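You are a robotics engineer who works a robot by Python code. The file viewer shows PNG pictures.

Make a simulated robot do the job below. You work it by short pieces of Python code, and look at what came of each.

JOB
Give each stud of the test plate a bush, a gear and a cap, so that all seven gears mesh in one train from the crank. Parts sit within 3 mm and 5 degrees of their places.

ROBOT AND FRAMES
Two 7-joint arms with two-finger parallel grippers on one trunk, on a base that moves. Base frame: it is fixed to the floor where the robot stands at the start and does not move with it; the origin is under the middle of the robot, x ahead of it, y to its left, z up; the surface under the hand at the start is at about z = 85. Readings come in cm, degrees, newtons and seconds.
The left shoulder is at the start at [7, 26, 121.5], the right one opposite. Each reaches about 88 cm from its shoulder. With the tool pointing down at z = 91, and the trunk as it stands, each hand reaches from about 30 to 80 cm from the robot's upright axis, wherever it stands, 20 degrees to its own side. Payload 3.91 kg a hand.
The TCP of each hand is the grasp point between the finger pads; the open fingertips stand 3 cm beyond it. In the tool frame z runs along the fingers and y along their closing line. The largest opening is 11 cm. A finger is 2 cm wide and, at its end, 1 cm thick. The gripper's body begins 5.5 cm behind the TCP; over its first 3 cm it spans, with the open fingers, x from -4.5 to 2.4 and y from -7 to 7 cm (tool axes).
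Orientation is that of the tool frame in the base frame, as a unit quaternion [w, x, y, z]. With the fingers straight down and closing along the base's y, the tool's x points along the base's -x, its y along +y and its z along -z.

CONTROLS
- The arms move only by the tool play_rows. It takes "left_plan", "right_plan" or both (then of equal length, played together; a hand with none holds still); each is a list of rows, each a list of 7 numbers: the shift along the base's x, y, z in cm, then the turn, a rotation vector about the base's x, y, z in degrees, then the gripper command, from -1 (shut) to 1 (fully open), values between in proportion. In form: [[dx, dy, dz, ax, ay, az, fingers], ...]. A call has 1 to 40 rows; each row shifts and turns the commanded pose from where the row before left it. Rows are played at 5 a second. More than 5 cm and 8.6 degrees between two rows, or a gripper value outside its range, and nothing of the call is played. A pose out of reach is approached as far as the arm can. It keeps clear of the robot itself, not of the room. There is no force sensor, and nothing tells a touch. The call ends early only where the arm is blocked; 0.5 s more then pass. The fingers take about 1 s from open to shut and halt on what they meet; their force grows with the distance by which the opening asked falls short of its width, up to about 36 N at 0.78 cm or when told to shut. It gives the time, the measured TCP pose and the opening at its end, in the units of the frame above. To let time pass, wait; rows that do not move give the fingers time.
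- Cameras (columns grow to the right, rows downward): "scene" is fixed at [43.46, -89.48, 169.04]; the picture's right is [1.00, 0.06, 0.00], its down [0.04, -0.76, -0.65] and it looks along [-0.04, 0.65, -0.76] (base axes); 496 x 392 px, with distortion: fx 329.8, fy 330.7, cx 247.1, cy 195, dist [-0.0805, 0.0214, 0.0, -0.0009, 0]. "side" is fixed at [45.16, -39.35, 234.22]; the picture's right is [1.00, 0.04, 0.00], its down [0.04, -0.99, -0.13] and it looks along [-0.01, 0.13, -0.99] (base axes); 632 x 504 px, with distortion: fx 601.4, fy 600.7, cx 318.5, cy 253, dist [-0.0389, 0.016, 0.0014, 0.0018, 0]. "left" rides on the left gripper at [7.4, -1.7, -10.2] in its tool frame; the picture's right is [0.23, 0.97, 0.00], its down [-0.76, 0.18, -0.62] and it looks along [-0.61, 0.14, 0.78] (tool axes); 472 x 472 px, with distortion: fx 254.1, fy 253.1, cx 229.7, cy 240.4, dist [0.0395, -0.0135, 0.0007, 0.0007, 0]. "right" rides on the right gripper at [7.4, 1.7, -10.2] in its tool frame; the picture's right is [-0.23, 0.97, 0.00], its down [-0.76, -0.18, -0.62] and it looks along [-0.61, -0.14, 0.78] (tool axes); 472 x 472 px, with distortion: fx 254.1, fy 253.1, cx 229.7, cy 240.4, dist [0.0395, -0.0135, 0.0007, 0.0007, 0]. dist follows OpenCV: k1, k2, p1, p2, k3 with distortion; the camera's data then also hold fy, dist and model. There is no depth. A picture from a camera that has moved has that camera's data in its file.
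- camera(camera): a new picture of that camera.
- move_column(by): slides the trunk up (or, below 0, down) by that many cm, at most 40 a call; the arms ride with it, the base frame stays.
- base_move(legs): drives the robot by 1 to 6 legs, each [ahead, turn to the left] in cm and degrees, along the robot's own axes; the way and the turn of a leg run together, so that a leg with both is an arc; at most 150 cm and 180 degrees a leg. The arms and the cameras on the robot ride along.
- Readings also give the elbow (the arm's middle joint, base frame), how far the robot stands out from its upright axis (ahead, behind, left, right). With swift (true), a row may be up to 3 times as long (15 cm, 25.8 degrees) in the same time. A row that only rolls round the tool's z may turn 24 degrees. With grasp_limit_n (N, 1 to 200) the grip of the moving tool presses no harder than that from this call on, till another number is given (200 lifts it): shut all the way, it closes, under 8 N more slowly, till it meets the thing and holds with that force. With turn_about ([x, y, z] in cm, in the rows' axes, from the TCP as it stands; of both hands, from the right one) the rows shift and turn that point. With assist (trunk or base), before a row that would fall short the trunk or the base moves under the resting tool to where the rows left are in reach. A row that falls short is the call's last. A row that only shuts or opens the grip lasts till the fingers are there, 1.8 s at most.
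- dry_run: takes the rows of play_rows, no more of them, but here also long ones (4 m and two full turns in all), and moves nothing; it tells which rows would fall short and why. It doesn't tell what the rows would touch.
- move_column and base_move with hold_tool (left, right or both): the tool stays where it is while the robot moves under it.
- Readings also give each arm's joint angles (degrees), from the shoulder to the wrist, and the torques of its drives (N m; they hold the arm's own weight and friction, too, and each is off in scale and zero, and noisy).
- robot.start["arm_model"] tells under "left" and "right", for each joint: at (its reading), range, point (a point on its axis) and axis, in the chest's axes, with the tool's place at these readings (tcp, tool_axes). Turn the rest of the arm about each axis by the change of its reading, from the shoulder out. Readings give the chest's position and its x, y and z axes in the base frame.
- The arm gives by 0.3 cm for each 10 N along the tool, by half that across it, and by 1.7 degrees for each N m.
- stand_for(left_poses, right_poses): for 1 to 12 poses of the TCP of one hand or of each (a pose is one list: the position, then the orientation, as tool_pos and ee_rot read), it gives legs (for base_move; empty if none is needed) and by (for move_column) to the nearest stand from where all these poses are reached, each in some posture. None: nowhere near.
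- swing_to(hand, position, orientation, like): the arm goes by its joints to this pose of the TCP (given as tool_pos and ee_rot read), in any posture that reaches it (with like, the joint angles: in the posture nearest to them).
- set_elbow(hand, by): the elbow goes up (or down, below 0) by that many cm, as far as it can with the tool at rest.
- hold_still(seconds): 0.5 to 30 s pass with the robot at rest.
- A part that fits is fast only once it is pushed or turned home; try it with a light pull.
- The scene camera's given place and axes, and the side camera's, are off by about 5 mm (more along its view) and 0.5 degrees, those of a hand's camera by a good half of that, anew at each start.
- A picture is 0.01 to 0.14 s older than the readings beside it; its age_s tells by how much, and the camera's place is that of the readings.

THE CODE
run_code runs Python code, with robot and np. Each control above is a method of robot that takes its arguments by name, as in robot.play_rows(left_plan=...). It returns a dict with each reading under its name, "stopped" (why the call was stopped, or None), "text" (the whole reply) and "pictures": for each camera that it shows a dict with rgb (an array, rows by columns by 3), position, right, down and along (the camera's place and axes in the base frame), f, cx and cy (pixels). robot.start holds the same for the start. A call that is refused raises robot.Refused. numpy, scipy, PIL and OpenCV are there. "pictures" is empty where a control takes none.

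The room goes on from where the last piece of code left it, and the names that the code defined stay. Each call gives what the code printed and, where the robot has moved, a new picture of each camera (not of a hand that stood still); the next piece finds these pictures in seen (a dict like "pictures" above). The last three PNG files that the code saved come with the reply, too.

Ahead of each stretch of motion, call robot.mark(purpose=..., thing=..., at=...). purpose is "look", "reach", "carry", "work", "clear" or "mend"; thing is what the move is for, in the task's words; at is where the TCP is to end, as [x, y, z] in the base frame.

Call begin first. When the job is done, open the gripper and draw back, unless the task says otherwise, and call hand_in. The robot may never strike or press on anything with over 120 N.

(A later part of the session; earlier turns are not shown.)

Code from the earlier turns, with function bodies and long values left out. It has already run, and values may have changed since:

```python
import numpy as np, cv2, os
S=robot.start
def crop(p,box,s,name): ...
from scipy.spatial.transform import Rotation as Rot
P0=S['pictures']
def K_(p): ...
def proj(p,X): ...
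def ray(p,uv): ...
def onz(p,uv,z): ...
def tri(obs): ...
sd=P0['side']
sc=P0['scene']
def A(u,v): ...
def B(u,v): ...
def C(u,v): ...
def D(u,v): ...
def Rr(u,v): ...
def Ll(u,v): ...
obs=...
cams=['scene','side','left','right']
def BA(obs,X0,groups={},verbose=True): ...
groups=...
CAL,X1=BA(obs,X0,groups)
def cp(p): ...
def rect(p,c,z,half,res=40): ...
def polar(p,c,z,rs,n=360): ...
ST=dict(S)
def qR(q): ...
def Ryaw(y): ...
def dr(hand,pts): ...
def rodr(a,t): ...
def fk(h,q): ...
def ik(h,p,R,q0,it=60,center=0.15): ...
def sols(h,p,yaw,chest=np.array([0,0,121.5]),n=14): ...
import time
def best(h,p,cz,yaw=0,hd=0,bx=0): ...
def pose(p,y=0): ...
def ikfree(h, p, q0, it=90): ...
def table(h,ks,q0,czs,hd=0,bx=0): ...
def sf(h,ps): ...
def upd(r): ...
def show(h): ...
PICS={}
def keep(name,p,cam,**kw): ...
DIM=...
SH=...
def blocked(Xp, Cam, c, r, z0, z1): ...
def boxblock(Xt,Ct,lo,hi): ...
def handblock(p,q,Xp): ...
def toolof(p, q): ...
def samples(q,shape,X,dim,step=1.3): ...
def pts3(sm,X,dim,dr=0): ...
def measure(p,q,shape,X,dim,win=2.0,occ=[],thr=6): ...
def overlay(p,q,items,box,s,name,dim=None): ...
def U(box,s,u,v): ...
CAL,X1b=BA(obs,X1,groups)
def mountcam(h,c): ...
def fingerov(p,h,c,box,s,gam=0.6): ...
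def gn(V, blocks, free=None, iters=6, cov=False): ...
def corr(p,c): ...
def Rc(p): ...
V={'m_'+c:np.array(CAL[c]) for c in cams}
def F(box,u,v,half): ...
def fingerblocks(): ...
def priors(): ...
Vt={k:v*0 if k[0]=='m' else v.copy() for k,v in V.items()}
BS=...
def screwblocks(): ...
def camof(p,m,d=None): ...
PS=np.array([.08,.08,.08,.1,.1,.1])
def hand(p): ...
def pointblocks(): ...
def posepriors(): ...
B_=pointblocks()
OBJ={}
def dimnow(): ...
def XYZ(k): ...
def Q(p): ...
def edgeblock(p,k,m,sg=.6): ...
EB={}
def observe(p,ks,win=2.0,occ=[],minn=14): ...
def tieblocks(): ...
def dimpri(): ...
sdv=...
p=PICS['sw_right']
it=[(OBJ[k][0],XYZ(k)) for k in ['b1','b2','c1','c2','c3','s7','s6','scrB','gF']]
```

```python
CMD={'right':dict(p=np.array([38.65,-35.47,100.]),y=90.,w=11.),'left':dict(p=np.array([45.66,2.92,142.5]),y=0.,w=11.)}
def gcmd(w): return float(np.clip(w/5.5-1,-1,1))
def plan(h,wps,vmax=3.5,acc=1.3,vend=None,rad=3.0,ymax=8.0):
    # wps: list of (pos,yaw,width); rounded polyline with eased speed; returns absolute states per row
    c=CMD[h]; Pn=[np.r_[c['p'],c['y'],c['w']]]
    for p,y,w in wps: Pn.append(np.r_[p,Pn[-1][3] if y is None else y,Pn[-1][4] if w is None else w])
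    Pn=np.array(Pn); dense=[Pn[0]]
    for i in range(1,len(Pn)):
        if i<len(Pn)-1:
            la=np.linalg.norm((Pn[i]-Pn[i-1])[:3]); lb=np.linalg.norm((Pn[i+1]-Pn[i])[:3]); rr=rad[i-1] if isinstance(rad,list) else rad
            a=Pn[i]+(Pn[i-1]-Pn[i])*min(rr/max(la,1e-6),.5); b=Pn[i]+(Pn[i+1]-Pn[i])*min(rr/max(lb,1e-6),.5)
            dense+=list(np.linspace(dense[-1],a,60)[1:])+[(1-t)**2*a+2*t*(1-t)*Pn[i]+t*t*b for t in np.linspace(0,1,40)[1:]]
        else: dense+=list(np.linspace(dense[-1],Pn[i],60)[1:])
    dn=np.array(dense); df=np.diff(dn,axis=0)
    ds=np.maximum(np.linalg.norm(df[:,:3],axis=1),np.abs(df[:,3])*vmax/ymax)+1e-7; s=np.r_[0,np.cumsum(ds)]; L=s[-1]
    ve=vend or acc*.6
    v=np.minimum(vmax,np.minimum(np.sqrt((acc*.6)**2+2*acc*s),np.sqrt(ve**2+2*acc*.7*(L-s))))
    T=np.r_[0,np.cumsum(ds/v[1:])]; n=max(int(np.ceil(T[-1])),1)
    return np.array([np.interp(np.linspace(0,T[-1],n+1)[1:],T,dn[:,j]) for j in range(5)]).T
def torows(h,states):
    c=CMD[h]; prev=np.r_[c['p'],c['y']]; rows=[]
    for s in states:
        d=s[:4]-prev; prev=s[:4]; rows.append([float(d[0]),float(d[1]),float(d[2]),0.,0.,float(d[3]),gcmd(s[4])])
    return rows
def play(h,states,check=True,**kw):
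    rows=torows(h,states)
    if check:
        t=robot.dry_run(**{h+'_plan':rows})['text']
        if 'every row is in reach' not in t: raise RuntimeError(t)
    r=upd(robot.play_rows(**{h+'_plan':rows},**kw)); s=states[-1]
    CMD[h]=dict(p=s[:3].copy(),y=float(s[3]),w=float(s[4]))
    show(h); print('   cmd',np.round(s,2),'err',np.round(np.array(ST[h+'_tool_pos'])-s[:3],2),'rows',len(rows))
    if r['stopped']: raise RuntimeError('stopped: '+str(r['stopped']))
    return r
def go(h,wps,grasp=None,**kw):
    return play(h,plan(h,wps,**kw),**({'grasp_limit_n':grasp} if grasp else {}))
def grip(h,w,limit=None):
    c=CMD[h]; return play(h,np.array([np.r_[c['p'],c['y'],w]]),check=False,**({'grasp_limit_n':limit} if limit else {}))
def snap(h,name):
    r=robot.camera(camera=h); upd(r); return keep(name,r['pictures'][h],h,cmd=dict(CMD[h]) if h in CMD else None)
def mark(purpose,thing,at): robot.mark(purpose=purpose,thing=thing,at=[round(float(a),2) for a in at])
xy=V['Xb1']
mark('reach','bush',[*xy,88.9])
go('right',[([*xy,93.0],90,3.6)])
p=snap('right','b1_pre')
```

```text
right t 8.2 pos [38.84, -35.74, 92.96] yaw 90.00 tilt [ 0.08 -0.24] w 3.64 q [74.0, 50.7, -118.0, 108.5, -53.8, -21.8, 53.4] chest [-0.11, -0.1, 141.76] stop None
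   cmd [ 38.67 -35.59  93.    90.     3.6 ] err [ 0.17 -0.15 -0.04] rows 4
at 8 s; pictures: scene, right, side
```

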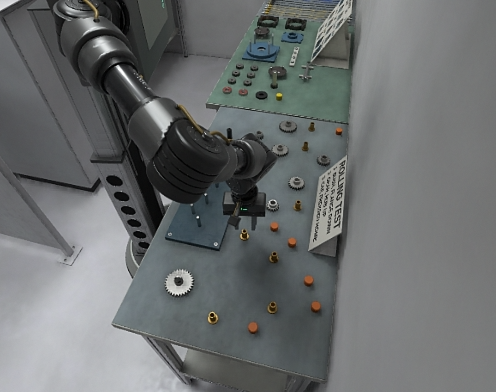

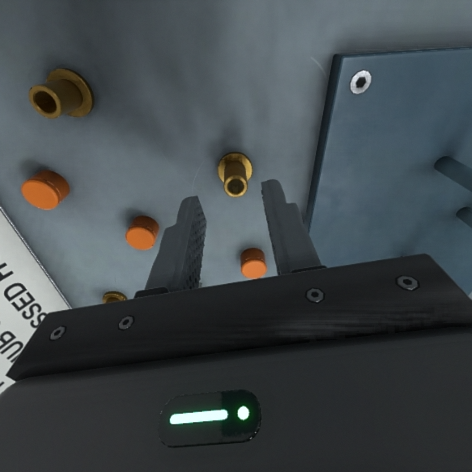

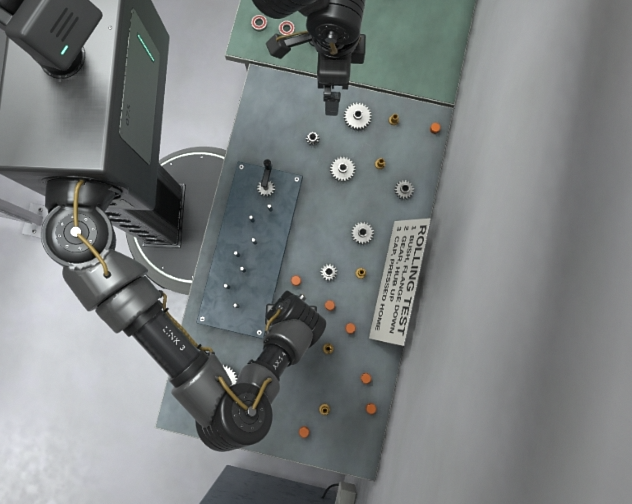

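```python
def solve_all(iters=4,cov=False):
    s=gn(V,pointblocks()+fingerblocks()+screwblocks()+priors()+posepriors()+list(EB.values())+tieblocks()+dimpri()+EXTRA,cov=cov,iters=iters)
    for c in cams: CAL[c]=V['m_'+c]
    return s
EXTRA=[]
def locate(p,ks,occ=[],wins=(3.5,2.0,1.4),loose=(),ps=None):
    n='d_'+p['name']; V.setdefault(n,np.zeros(6)); x0={k:V['X'+k].copy() for k in ks}
    for win in wins:
        got=observe(p,ks,win,occ)
        B=[EB[(p['name'],k)] for k in got]+[((lambda d:d/PS),[n],0)]
        for k in got:
            seen_=sum(1 for e in EB if e[1]==k and e[0]!=p['name'])
            B.append(((lambda X,k=k,s=(.5 if k in loose else .03 if seen_ else .1):(X-x0[k])/s),['X'+k],0))
        gn(V,B,free=lambda a:a==n or a[0]=='X')
    return got
def tool(p):
    Rt,tp=toolof(p,Q(p)); return Rt,tp
def report(p,ks):
    Rt,tp=tool(p)
    print(p['name'],'tool(vis)',np.round(tp,3),'yaw %.2f'%np.degrees(np.arctan2(-Rt[1,0],-Rt[0,0])),'tilt',np.round(np.degrees(Rt[:2,2]),2),'d',np.round(V['d_'+p['name']],2))
    for k in ks:
        b=EB.get((p['name'],k))
        if b: r=b[0](*[V[n] for n in b[1]]); print('  ',k,np.round(V['X'+k],3),'n',len(r),'med %.2f'%np.median(np.abs(r)*.6))
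def ov(p,ks,box,s,name='a.png',extra=[]): overlay(p,Q(p),[(OBJ[k][0],XYZ(k)) for k in ks]+extra,box,s,name,dimnow())
t=time.time()
for e in [e for e in EB if e[1][0]=='g']: EB.pop(e)
V['DhR'][0]=1.15
ks=['b1','b2','c1','c2','c3','s7','scrB']
locate(p,ks); solve_all(); locate(p,ks,wins=(1.4,)); sdv=solve_all(cov=True); report(p,ks); report(PICS['sw_right'],[])
print({k:(round(v,3),round(float(sdv['D'+k][0]),3)) for k,v in dimnow().items() if k!='zero'},np.round(V['m_right'],2),time.time()-t)
ov(p,ks,(170,130,320,290),7)
```

```text
b1_pre tool(vis) [ 38.824 -35.531  93.108] yaw 90.07 tilt [-0.03 -0.16] d [-0.11  0.03 -0.05  0.05 -0.01 -0.04]
   b1 [ 38.586 -35.564] n 173 med 0.29
   b2 [ 47.402 -42.572] n 179 med 0.21
   c1 [ 38.831 -26.382] n 25 med 0.19
   c2 [ 47.409 -32.07 ] n 46 med 0.14
   c3 [ 52.614 -37.398] n 57 med 0.27
   s7 [ 24.866 -33.296] n 60 med 0.02
   scrB [ 30.59  -39.457] n 35 med 0.10
sw_right tool(vis) [ 38.691 -35.4   100.04 ] yaw 89.97 tilt [ 0.12 -0.11] d [-0.03 -0.09  0.09 -0.02  0.04  0.07]
{'zt': (85.007, 0.094), 'zp': (86.547, 0.099), 'bR': (0.768, 0.004), 'bH': (3.072, 0.057), 'bI': (0.549, 0.004), 'fR': (1.27, 0.005), 'fH': (0.428, 0.059), 'cR': (1.169, 0.015), 'cRt': (1.163, 0.005), 'cH': (1.746, 0.037), 'cH2': (1.298, 0.3), 'sR': (0.49, 0.004), 'sH': (4.3, 0.3), 'sH2': (4.23, 0.034), 'wR': (0.54, 0.005), 'wH': (0.107, 0.081), 'hR': (1.15, 0.3), 'hI': (0.8, 0.3), 'hH': (2.48, 0.09), 'gH': (1.0, 0.3)} [-0.17 -0.   -0.14  0.06  0.19 -0.03] 2.121917247772217
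at 8 s; pictures: a.png
```

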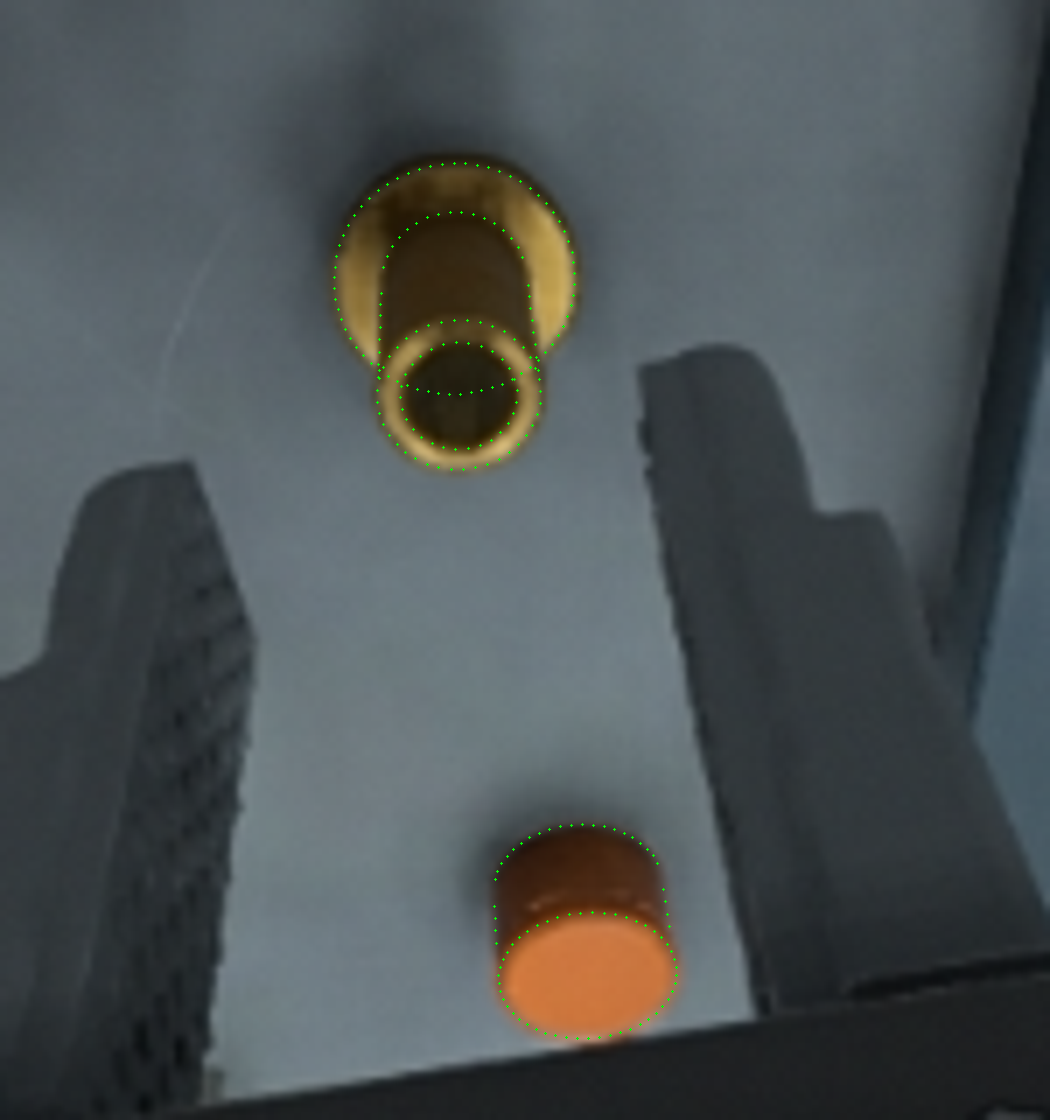

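```python
def to_vis(h,p,target):
    # command that brings the tool (as seen in picture p) to target
    return p['cmd']['p']+np.array(target)-tool(p)[1]
tg=to_vis('right',p,[*V['Xb1'],88.9])
go('right',[(tg,90,3.0)],vend=.5)
p=snap('right','b1_at'); ks=['b1','b2','c2','c3','s7','scrB']; locate(p,ks); report(p,ks)
grip('right',0,limit=18)
p2=snap('right','b1_grip')
ov(p,ks,(170,150,300,290),7,'a.png'); crop(p2,(170,150,300,290),7,'b.png')
```

```text
right t 10.1 pos [38.55, -35.6, 88.75] yaw 90.00 tilt [-0.08 -0.08] w 3.41 q [68.7, 48.2, -119.3, 102.0, -47.6, -22.3, 49.0] chest [-0.06, -0.07, 141.99] stop None
   cmd [ 38.44 -35.62  88.79  90.     3.  ] err [ 0.11  0.02 -0.04] rows 4
b1_at tool(vis) [ 38.476 -35.507  88.898] yaw 89.97 tilt [-0.07  0.01] d [-0.06  0.12  0.06 -0.08 -0.03  0.04]
   b1 [ 38.582 -35.575] n 222 med 0.32
   b2 [ 47.39 -42.57] n 102 med 0.18
   c2 [ 47.406 -32.079] n 68 med 0.25
   c3 [ 52.601 -37.384] n 21 med 0.10
   scrB [ 30.61  -39.469] n 45 med 0.19
right t 11.5 pos [38.49, -35.64, 88.86] yaw 90.00 tilt [-0.16  0.  ] w 1.5 q [68.7, 48.2, -119.1, 102.0, -47.6, -22.4, 49.0] chest [-0.05, -0.05, 141.99] stop None
   cmd [ 38.44 -35.62  88.79  90.     0.  ] err [ 0.05 -0.02  0.07] rows 1
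at 12 s; pictures: scene, right, side, a.png, b.png
```

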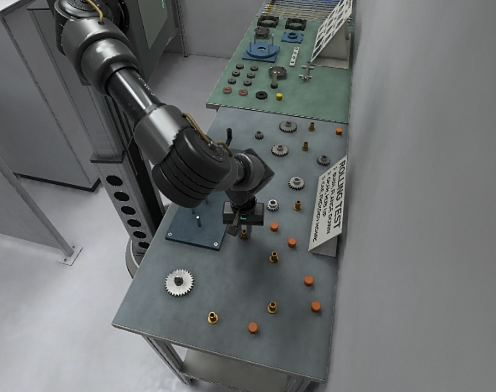

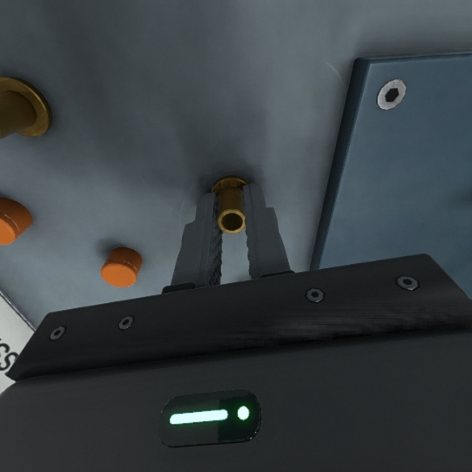

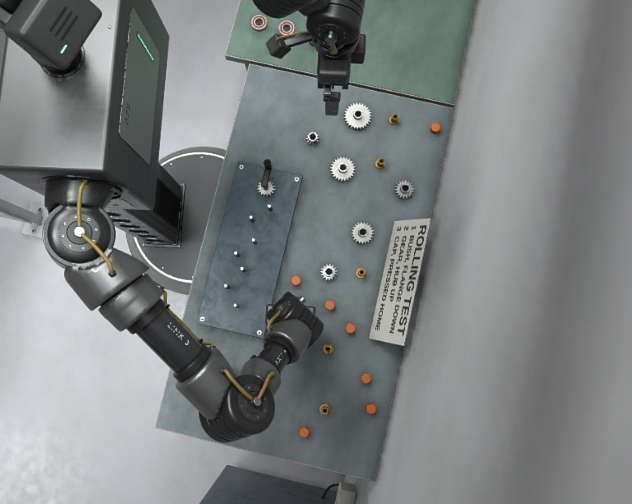

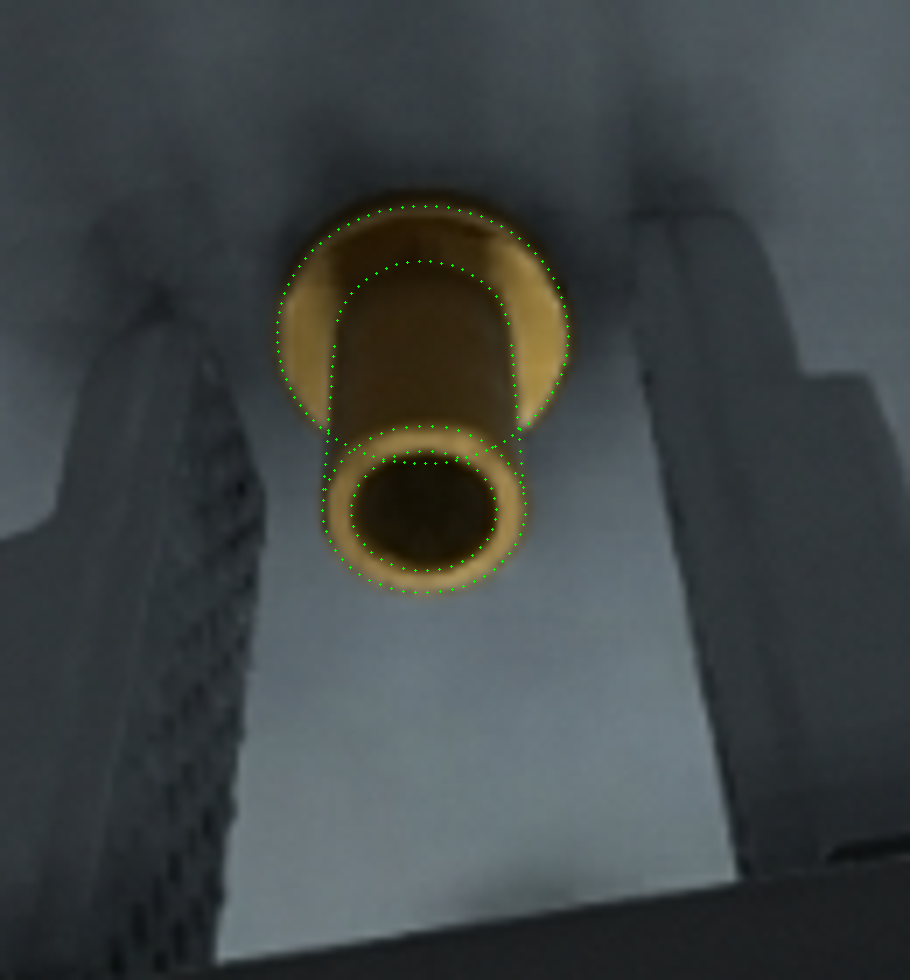

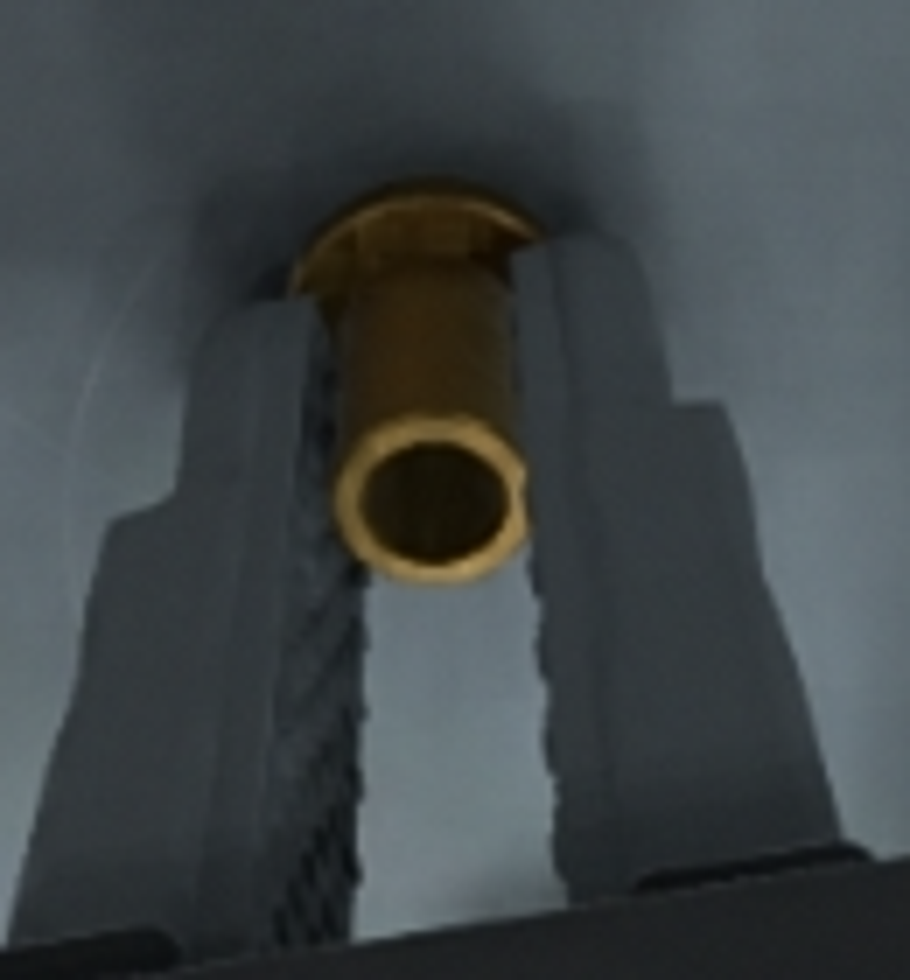

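```python
FL=np.diag([-1.,1,-1])
def heldcam(p):
    m=mountcam(p['cam'],V['m_'+p['cam']]); q=dict(m); q['position']=FL@m['position']; q['right'],q['down'],q['along']=Rc(m)@FL; return q
def held(p,shape,X0,sz=.03,wins=(3.,1.8,1.3),dim=None,tilt=False):
    # base point of the held part in the upright tool frame (x away from camera, y closing, z up)
    q=heldcam(p); dim=dim or dimnow(); X0=np.array(X0,float); W={'X':X0.copy(),'t':np.zeros(2)}
    for win in wins:
        m=measure(p,q,shape,W['X'],dim,win=win); L=pts3(m['sm'],np.zeros(3),dim)
        def fn(X,t): 
            Lr=L+np.c_[np.radians(t[0])*L[:,2],np.radians(t[1])*L[:,2],-np.radians(t[0])*L[:,0]-np.radians(t[1])*L[:,1]]
            return ((proj(q,X+Lr)-m['uv'])*m['n']).sum(1)*m['w']/.6
        gn(W,[(fn,['X','t'],.8),((lambda X:(X-X0)/[.5,.5,sz]),['X'],0),((lambda t:t/(5 if tilt else .01)),['t'],0)])
    print('  held',shape,np.round(W['X'],3),'tilt',np.round(W['t'],1),'n',len(L),'med %.2f'%np.median(np.abs(fn(W['X'],W['t']))*.6))
    return W['X']
ks=['b2','c2','c3','scrB']; locate(p2,ks); report(p2,ks); solve_all()
hz=V['Dzt'][0]-tool(p2)[1][2]
H=held(p2,'bush',[0,0,hz]); held(p2,'bush',H,sz=.5,tilt=True)
def inworld(p,H):
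    Rt,tp=tool(p); return tp+Rt@(FL@H)
print(inworld(p2,H))
xy=V['Xs7']; c=CMD['right']['p']
mark('carry','bush',[*xy,90.4])
go('right',[([c[0],c[1],96.5],90,0),([xy[0]-.05,xy[1]-.1,96.8],90,0),([xy[0]-.05,xy[1]-.1,95.6],90,0)],rad=[2.5,1.0])
p=snap('right','b1_over')
crop(p,(150,100,330,290),6,'a.png')
```

```text
b1_grip tool(vis) [ 38.49  -35.453  88.88 ] yaw 89.99 tilt [-0.03  0.04] d [-0.07  0.1   0.08 -0.05 -0.03  0.01]
   b2 [ 47.39  -42.564] n 99 med 0.18
   c2 [ 47.392 -32.087] n 68 med 0.20
   c3 [ 52.584 -37.389] n 21 med 0.11
   scrB [ 30.627 -39.477] n 45 med 0.20
  held bush [-0.125 -0.016 -3.892] tilt [0. 0.] n 118 med 0.18
  held bush [-0.137 -0.024 -3.896] tilt [0.4 0.2] n 122 med 0.16
[ 38.4594557  -35.6268315   84.99725495]
right t 13.8 pos [24.66, -33.33, 95.49] yaw 90.00 tilt [-0.16  0.  ] w 1.5 q [69.1, 55.1, -123.4, 133.6, -56.7, -42.0, 69.3] chest [0.06, 0.02, 141.95] stop None
   cmd [ 24.76 -33.44  95.6   90.     0.  ] err [-0.1   0.11 -0.11] rows 9
at 14 s; pictures: scene, right, side, a.png
```

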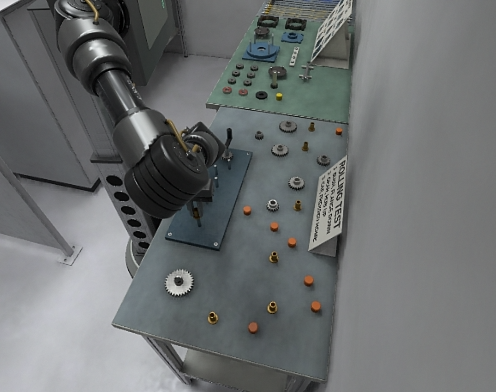

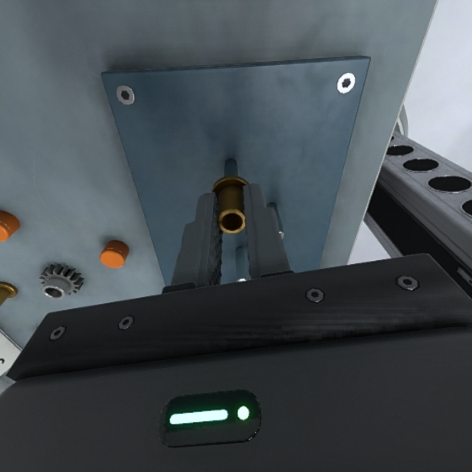

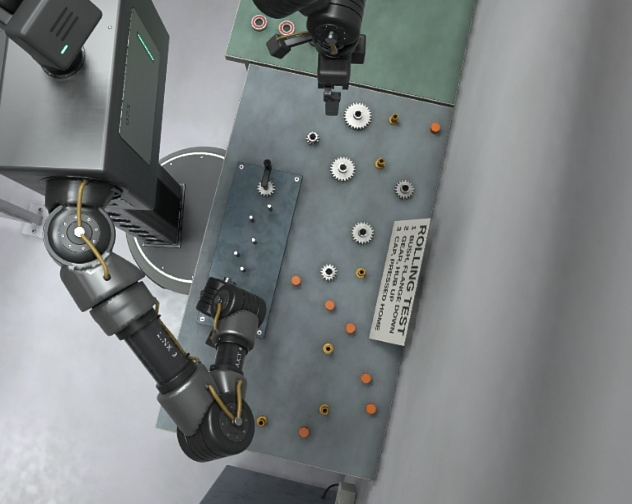

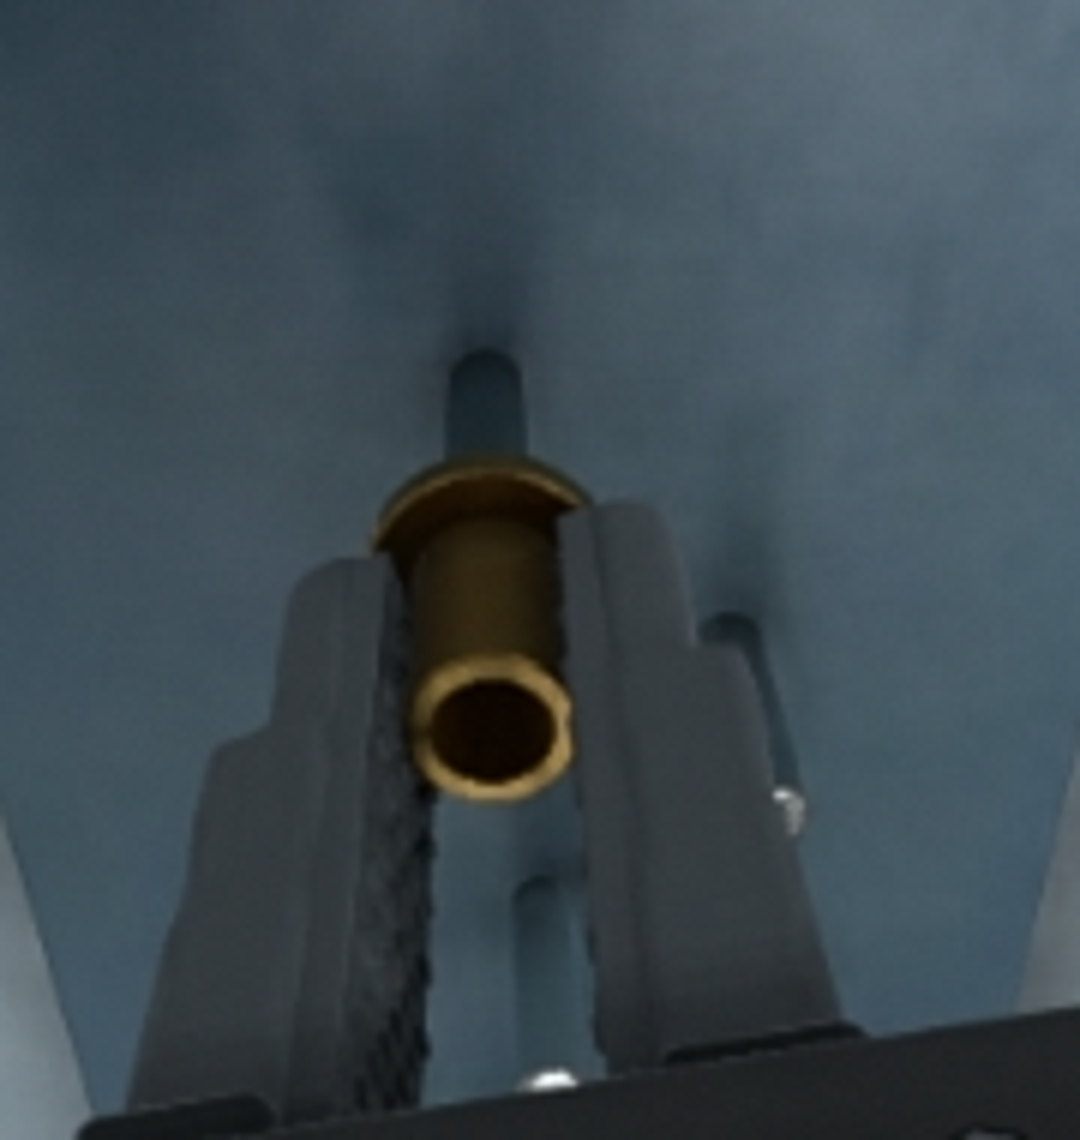

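```python
def heldocc(p,H,r,h=.45,r2=.85,h2=3.1):
    w=inworld(p,H); return [(w,r+.12,w[2]-.05,w[2]+h+.05),(w,r2+.08,w[2],w[2]+h2)]
V.setdefault('d_'+p['name'],np.zeros(6))
H=held(p,'bush',H)
ks=['s7','s6','s5','scrA','scrB','c1','c2']
locate(p,ks,occ=heldocc(p,H,1.3)); solve_all(); locate(p,ks,occ=heldocc(p,H,1.3),wins=(1.4,)); sdv=solve_all(cov=True); report(p,ks)
H=held(p,'bush',H)
w=inworld(p,H); print('bush base',np.round(w,3),'stud',np.round(V['Xs7'],3),'diff',np.round(V['Xs7']-w[:2],3))
print({k:(round(v,3),round(float(sdv['D'+k][0]),3)) for k,v in dimnow().items() if k!='zero'},np.round(V['m_right'],2))
for n in PICS:
    if 'cmd' in PICS[n] and 'd_'+n in V: print(n,np.round(tool(PICS[n])[1]-PICS[n]['cmd']['p'],3),np.round(PICS[n]['tp']-PICS[n]['cmd']['p'],2))
ov(p,ks,(100,60,370,290),5,extra=[('bush',w)])
```

```text
held bush [-0.085 -0.015 -3.929] tilt [-0.  0.] n 122 med 0.25
b1_over tool(vis) [ 24.757 -33.346  95.596] yaw 89.99 tilt [-0.17  0.  ] d [-0.05 -0.02 -0.03  0.02 -0.02 -0.01]
   s7 [ 24.803 -33.33 ] n 27 med 0.16
   s5 [ 25.867 -24.5  ] n 24 med 0.07
   scrA [ 16.371 -36.862] n 32 med 0.09
   scrB [ 30.523 -39.487] n 32 med 0.20
   c1 [ 38.781 -26.402] n 48 med 0.10
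  held bush [-0.065 -0.019 -3.964] tilt [-0.  0.] n 122 med 0.25
bush base [ 24.764 -33.412  91.632] stud [ 24.803 -33.33 ] diff [0.038 0.082]
{'zt': (84.965, 0.073), 'zp': (86.509, 0.065), 'bR': (0.766, 0.003), 'bH': (3.074, 0.049), 'bI': (0.555, 0.004), 'fR': (1.275, 0.004), 'fH': (0.415, 0.049), 'cR': (1.17, 0.015), 'cRt': (1.172, 0.004), 'cH': (1.746, 0.037), 'cH2': (1.298, 0.3), 'sR': (0.491, 0.004), 'sH': (4.3, 0.3), 'sH2': (4.23, 0.033), 'wR': (0.55, 0.003), 'wH': (0.059, 0.035), 'hR': (1.15, 0.3), 'hI': (0.8, 0.3), 'hH': (2.483, 0.087), 'gH': (1.0, 0.3)} [-0.18 -0.   -0.15  0.05  0.2  -0.03]
b1_pre [0.104 0.016 0.079] [ 0.17 -0.15 -0.04]
b1_at [-0.006  0.074  0.09 ] [ 0.11  0.02 -0.04]
b1_grip [0.002 0.126 0.091] [ 0.05 -0.02  0.07]
b1_over [-0.007  0.093 -0.004] [-0.1   0.11 -0.11]
at 14 s; pictures: a.png
```

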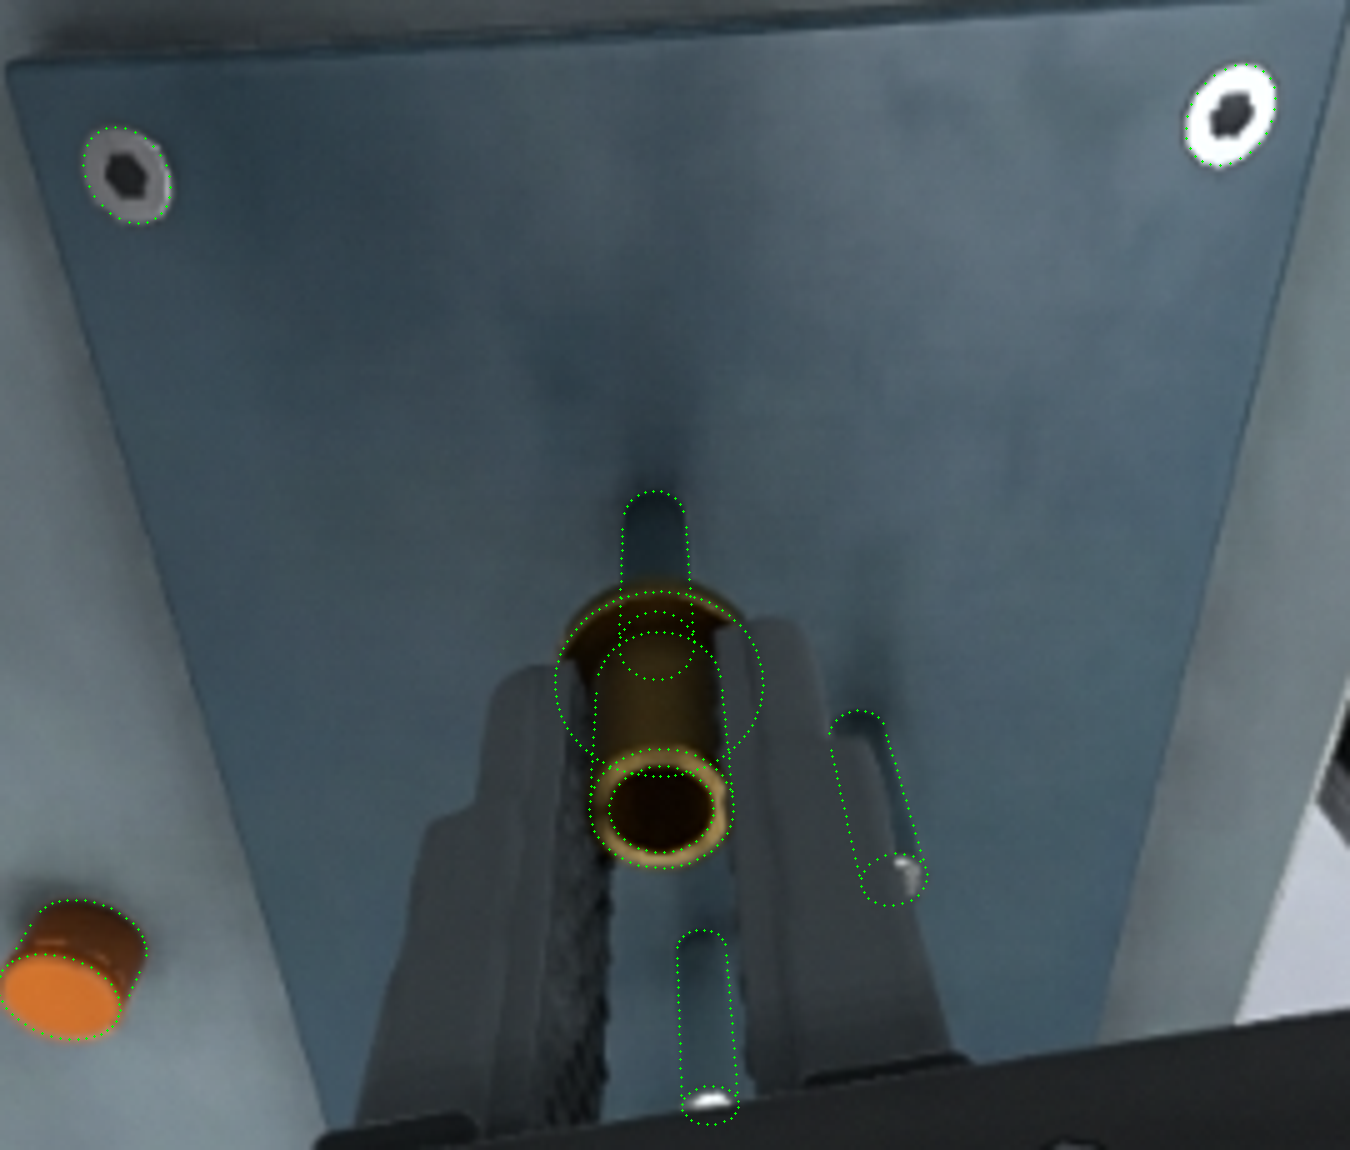

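```python
hz=V['Dzt'][0]-tool(PICS['b1_grip'])[1][2]
H=held(p,'bush',[H[0],H[1],hz],sz=.003)
w=inworld(p,H); d=V['Xs7']-w[:2]; print(np.round(d,3))
c=CMD['right']['p']; ZS=90.87
tg=c+[d[0],d[1],0]
st=np.array([np.r_[tg[:2],c[2]-dz,90,0] for dz in(.2,.5,.75,1.0,1.3,1.6)])
play('right',st)
p=snap('right','b1_in')
V.setdefault('d_'+p['name'],np.zeros(6))
H2=held(p,'bush',H,sz=.003); ks=['s7','s5','scrA','scrB','c1']; locate(p,ks,occ=heldocc(p,H,1.3)); report(p,ks)
w=inworld(p,H2); print('bush base',np.round(w,3),'diff',np.round(V['Xs7']-w[:2],3))
ov(p,ks,(170,130,300,290),6,extra=[('bush',w)])
```

```text
held bush [-0.096 -0.012 -3.918] tilt [-0.  0.] n 118 med 0.20
[0.045 0.112]
right t 15.3 pos [24.77, -33.39, 94.09] yaw 90.00 tilt [-0.16  0.  ] w 1.5 q [66.6, 54.7, -122.8, 130.8, -54.2, -42.4, 66.1] chest [0.01, 0.03, 141.96] stop None
   cmd [ 24.81 -33.33  94.    90.     0.  ] err [-0.04 -0.06  0.09] rows 6
  held bush [-0.096 -0.016 -3.919] tilt [-0.  0.] n 121 med 0.28
b1_in tool(vis) [ 24.808 -33.26   94.089] yaw 90.02 tilt [-0.15  0.03] d [-0.06 -0.06 -0.13  0.06 -0.01 -0.02]
   s7 [ 24.798 -33.323] n 20 med 0.09
   s5 [ 25.878 -24.497] n 17 med 0.08
   scrA [ 16.387 -36.858] n 34 med 0.10
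   scrB [ 30.507 -39.477] n 34 med 0.21
   c1 [ 38.771 -26.407] n 50 med 0.20
bush base [ 24.814 -33.355  90.17 ] diff [-0.015  0.032]
at 15 s; pictures: scene, right, side, a.png
```

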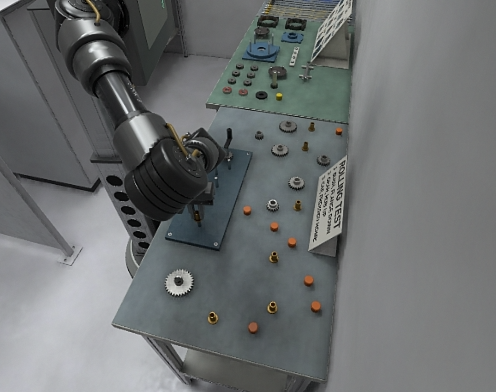

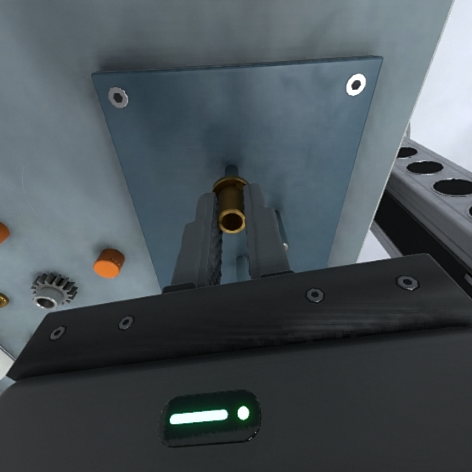

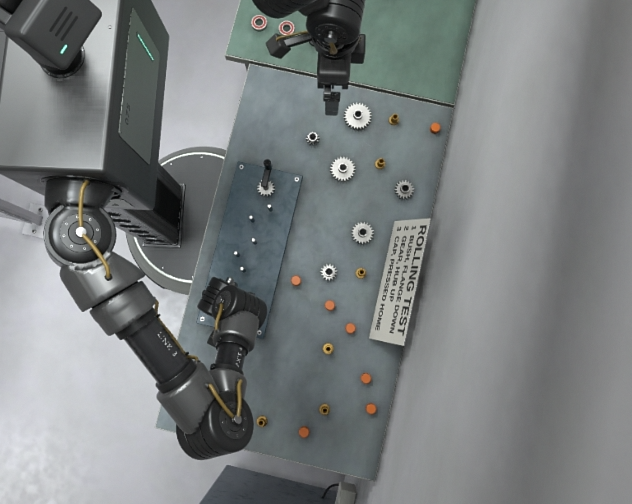

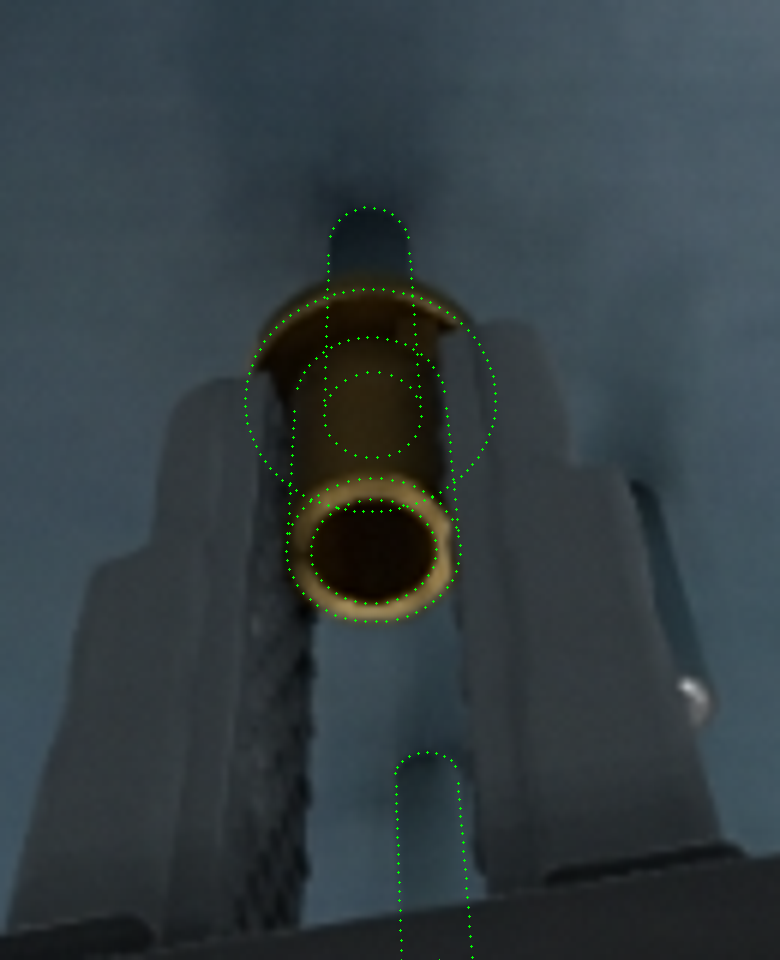

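```python
c=CMD['right']['p']; dz=w[2]-V['Dzp'][0]-.02
go('right',[(c+[-.01,.015,-dz],90,0)],vmax=1.2,acc=.5,vend=.3)
p=snap('right','b1_home'); V.setdefault('d_'+p['name'],np.zeros(6))
H2=held(p,'bush',H,sz=.003); ks=['scrA','scrB','c1']; locate(p,ks,occ=heldocc(p,H,1.3)); report(p,ks)
w=inworld(p,H2); print('bush base',np.round(w,3),'diff',np.round(V['Xs7']-w[:2],3), ST['right_joint torques'])
mark('clear','bush',CMD['right']['p']+[0,0,5])
grip('right',3.0)
p=snap('right','b1_rel'); V.setdefault('d_'+p['name'],np.zeros(6)); locate(p,ks)
ov(p,['s7'],(170,150,300,290),6,extra=[('bush',XYZ('s7'))])
```

```text
right t 16.6 pos [24.74, -33.29, 90.33] yaw 90.00 tilt [-0.08 -0.08] w 1.5 q [60.9, 54.0, -121.7, 124.3, -47.6, -43.0, 58.3] chest [0.06, 0.08, 142.01] stop None
   cmd [ 24.8  -33.31  90.36  90.     0.  ] err [-0.06  0.02 -0.03] rows 5
  held bush [-0.112 -0.008 -3.918] tilt [0. 0.] n 104 med 0.23
b1_home tool(vis) [ 24.783 -33.25   90.466] yaw 89.98 tilt [-0.08 -0.08] d [ 0.05 -0.09  0.04  0.01  0.01  0.06]
   scrA [ 16.394 -36.864] n 41 med 0.10
   scrB [ 30.515 -39.468] n 41 med 0.31
   c1 [ 38.763 -26.406] n 20 med 0.10
bush base [ 24.785 -33.367  86.547] diff [0.013 0.044] [10.56, 5.14, 4.23, 5.31, 0.09, -0.18, -0.15]
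right t 17.5 pos [24.89, -33.34, 90.33] yaw 90.00 tilt [-0.08 -0.08] w 3.03 q [60.8, 53.9, -121.6, 124.2, -47.5, -43.1, 58.4] chest [0.07, 0.07, 142.01] stop None
   cmd [ 24.8  -33.31  90.36  90.     3.  ] err [ 0.09 -0.03 -0.03] rows 1
at 18 s; pictures: scene, right, side, a.png
```

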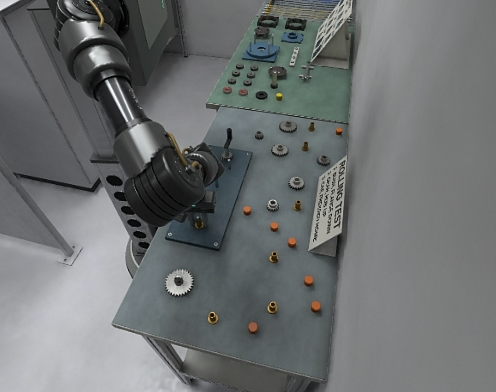

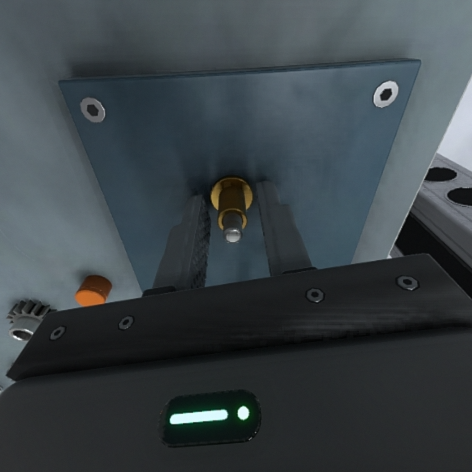

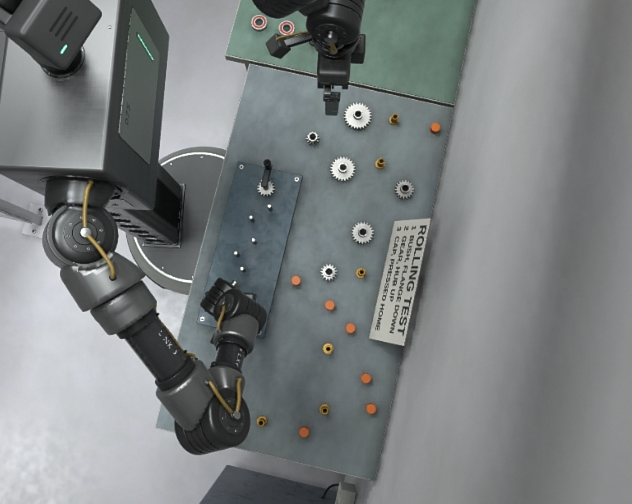

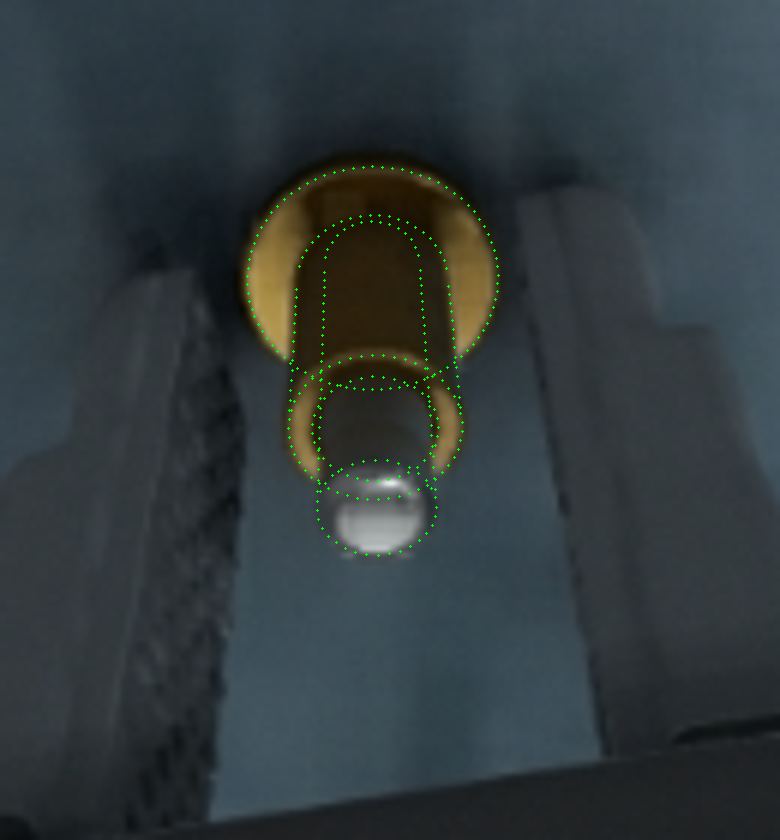

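```python
SH['mbush']=dict(e=[('bR','bH','top'),('fR','fH','top'),('bR','fH','near'),('bR',('fH','bH'),'side')],s=SH['bush']['s'])
GONE={'b1'}; MORE={}
def solids(skip):
    dim=dimnow(); out=[]
    for k,(shape,lev) in OBJ.items():
        if k==skip or k in GONE: continue
        X=XYZ(k)
        out+=[(X,dim[r]+.1,X[2]+dim[a],X[2]+dim[b]+(.15 if shape=='stud' else .02)) for r,a,b in SH[shape]['s']]
    for k,v in MORE.items():
        if k!=skip: out+=v
    return out
def observe(p,ks,win=2.0,occ=[],minn=12):
    q=Q(p); dim=dimnow(); got=[]
    for k in ks:
        m=measure(p,q,OBJ[k][0],XYZ(k),dim,win=win,occ=list(occ)+solids(k))
        EB.pop((p['name'],k),None)
        if m and len(m['uv'])>=minn: EB[(p['name'],k)]=edgeblock(p,k,m); got.append(k)
    return got
def mounted(i):
    k='m%d'%i; OBJ[k]=('mbush','zp'); V['X'+k]=V['Xs%d'%i].copy()
    EXTRA.append(((lambda a,b:(a-b)/.04),['X'+k,'Xs%d'%i],0))
BIAS={'right':'bias_r0','left':'bias_l0'}; V['bias_r0']=np.array([0,.08,.08]); CP={}
def toolfrom(p,m,d):
    q=camof(p,m,d); mc=mountcam(p['cam'],m); Rt=Rc(q).T@Rc(mc); return q['position']-Rt@mc['position']
def cmdprior(p):
    p0=corr({a:p[a] for a in('position','right','down','along','cam')},np.zeros(6)); c=p['cmd']['p'].copy(); tp=p['tp']; b=BIAS[p['cam']]; V.setdefault(b,np.zeros(3))
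    CP[p['name']]=((lambda m,d,bb:(toolfrom(p0,m,d)-c-bb)/.06),['m_'+p['cam'],'d_'+p['name'],b],1.5)
def visible(p,maxd=32):
    q=Q(p); out=[]
    for k in OBJ:
        if k in GONE or OBJ[k][0]=='hub': continue
        X=XYZ(k); c=(X-q['position'])@Rc(q).T
        if c[2]>3 and np.linalg.norm(c)<maxd and np.hypot(c[0],c[1])/c[2]<1.2: out.append(k)
    return out
def locate(p,ks=None,occ=[],wins=(3.0,1.8,1.4),loose=(),usecmd=True):
    n='d_'+p['name']; V.setdefault(n,np.zeros(6))
    if usecmd and p.get('cmd'):
        cmdprior(p); gn(V,[CP[p['name']],((lambda d:d/PS),[n],0)],free=lambda a:a==n)
    if ks is None: ks=visible(p)
    x0={k:V['X'+k].copy() for k in ks}
    for win in wins:
        got=observe(p,ks,win,occ() if callable(occ) else occ)
        B=[EB[(p['name'],k)] for k in got]+[((lambda d:d/PS),[n],0)]+([CP[p['name']]] if p['name'] in CP else [])
        for k in got:
            seen_=sum(1 for e in EB if e[1]==k and e[0]!=p['name'])
            B.append(((lambda X,k=k,s=(.5 if k in loose else .02 if seen_>1 else .06):(X-x0[k])/s),['X'+k],0))
        gn(V,B,free=lambda a:a==n or a[0]=='X')
    return got
def solve_all(iters=3,cov=False):
    s=gn(V,pointblocks()+fingerblocks()+screwblocks()+priors()+posepriors()+list(EB.values())+tieblocks()+dimpri()+EXTRA+list(CP.values()),cov=cov,iters=iters)
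    for c in cams: CAL[c]=V['m_'+c]
    return s
for n in ['b1_pre','b1_at','b1_grip','b1_over','b1_in','b1_home','b1_rel']: cmdprior(PICS[n])
mounted(7); g=locate(PICS['b1_rel']); solve_all(); report(PICS['b1_rel'],g); print(V['bias_r0'])
def bias(h): return V.get(BIAS[h],np.zeros(3))
def Rz(y): return Rot.from_euler('z',y,degrees=True).as_matrix()
def fetch(h,k,thing,zg,yaw,wopen,force=18,zlift=95.8,via=[]):
    c=CMD[h]['p']; xy=V['X'+k]-bias(h)[:2]; zg=zg-bias(h)[2]
    mark('reach',thing,[*xy,zg])
    go(h,[([c[0],c[1],max(zlift,c[2]+.01)],None,None)]+via+[([*xy,zlift-.3],yaw,wopen),([*xy,zg],yaw,wopen)],rad=[1.2]+[4]*len(via)+[2.5],vend=.5)
    pa=snap(h,k+'_at'); g=locate(pa,loose=(k,)); report(pa,[k]); print('   part-tool',np.round(V['X'+k]-tool(pa)[1][:2],2))
    if np.linalg.norm(V['X'+k]-tool(pa)[1][:2])>.4: raise RuntimeError('off')
    grip(h,0,limit=force); GONE.add(k)
    pg=snap(h,k+'_grip'); return pa,pg
def bring_bush(h,k,i,pa,pg,yaw,zl=96.4,via=[]):
    hz=V['Dzt'][0]-tool(pa)[1][2]
    H=held(pg,'bush',[0,0,hz],sz=.003)
    xy=V['Xs%d'%i]-(Rz(yaw)@H)[:2]-bias(h)[:2]; c=CMD[h]['p']; zo=ZS+.65-hz-bias(h)[2]
    mark('carry','bush',[*xy,V['Dzp'][0]-hz])
    go(h,[([c[0],c[1],zl],None,0)]+via+[([*xy,zl],yaw,0),([*xy,zo],yaw,0)],rad=[2.5]+[4]*len(via)+[.8])
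    p=snap(h,k+'_over'); H=held(p,'bush',H,sz=.003); oc=lambda:heldocc(p,H,1.3)
    g=locate(p,occ=oc); solve_all(); g=locate(p,occ=oc,wins=(1.4,)); solve_all(); report(p,g); H=held(p,'bush',H,sz=.003)
    w=inworld(p,H); d=V['Xs%d'%i]-w[:2]; print('bush base',np.round(w,3),'diff',np.round(d,3))
    ov(p,g,(130,80,340,290),5,extra=[('bush',w)])
    return p,H
pa,pg=fetch('right','b2','bush',88.85,90,3.6)
p,H=bring_bush('right','b2',6,pa,pg,90,zl=96.0)
```

```text
b1_rel tool(vis) [ 24.818 -33.188  90.455] yaw 89.99 tilt [-0.03 -0.03] d [ 0.04 -0.07  0.02 -0.03  0.    0.05]
   s7 [ 24.816 -33.305] n 38 med 0.45
   scrA [ 16.398 -36.839] n 41 med 0.16
   scrB [ 30.529 -39.455] n 42 med 0.29
   c1 [ 38.785 -26.38 ] n 20 med 0.11
   m7 [ 24.823 -33.32 ] n 159 med 0.31
[0.0161097  0.10368096 0.09942961]
right t 20.9 pos [47.45, -42.7, 88.75] yaw 90.00 tilt [ 0. -0.] w 3.64 q [71.0, 46.6, -117.8, 79.7, -46.8, -6.0, 34.1] chest [-0.02, -0.01, 142.09] stop None
   cmd [ 47.35 -42.68  88.75  90.     3.6 ] err [ 0.1  -0.02 -0.  ] rows 13
b2_at tool(vis) [ 47.363 -42.521  88.805] yaw 90.05 tilt [0.   0.09] d [-0.04  0.03 -0.06 -0.02 -0.02 -0.03]
   b2 [ 47.405 -42.648] n 227 med 0.24
   part-tool [ 0.04 -0.13]
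right t 22.5 pos [47.44, -42.73, 88.75] yaw 90.00 tilt [-0.08  0.08] w 1.53 q [70.9, 46.6, -117.7, 79.6, -46.8, -5.8, 33.9] chest [-0.04, -0.02, 142.09] stop None
   cmd [ 47.35 -42.68  88.75  90.     0.  ] err [ 0.09 -0.05 -0.  ] rows 1
  held bush [-0.108 -0.011 -3.821] tilt [0. 0.] n 115 med 0.22
right t 25.6 pos [22.09, -28.65, 95.11] yaw 90.00 tilt [0.08 0.08] w 1.53 q [66.3, 42.4, -125.9, 137.7, -63.4, -49.4, 88.8] chest [0.0, -0.18, 141.94] stop None
   cmd [ 22.18 -28.71  95.24  90.     0.  ] err [-0.09  0.06 -0.13] rows 13
  held bush [-0.1   -0.008 -3.821] tilt [0. 0.] n 118 med 0.21
b2_over tool(vis) [ 22.039 -28.569  95.309] yaw 90.05 tilt [0.13 0.16] d [-0.09 -0.01 -0.04  0.09 -0.09  0.05]
   s4 [ 24.146 -20.742] n 28 med 0.06
   s6 [ 22.197 -28.704] n 30 med 0.05
   s7 [ 24.806 -33.296] n 33 med 0.64
   scrB [ 30.514 -39.45 ] n 15 med 0.19
   c1 [ 38.785 -26.357] n 49 med 0.19
   m7 [ 24.804 -33.287] n 115 med 0.23
  held bush [-0.082 -0.011 -3.822] tilt [0. 0.] n 118 med 0.22
bush base [ 22.059 -28.64   91.487] diff [ 0.138 -0.064]
at 26 s; pictures: scene, right, side, a.png
```

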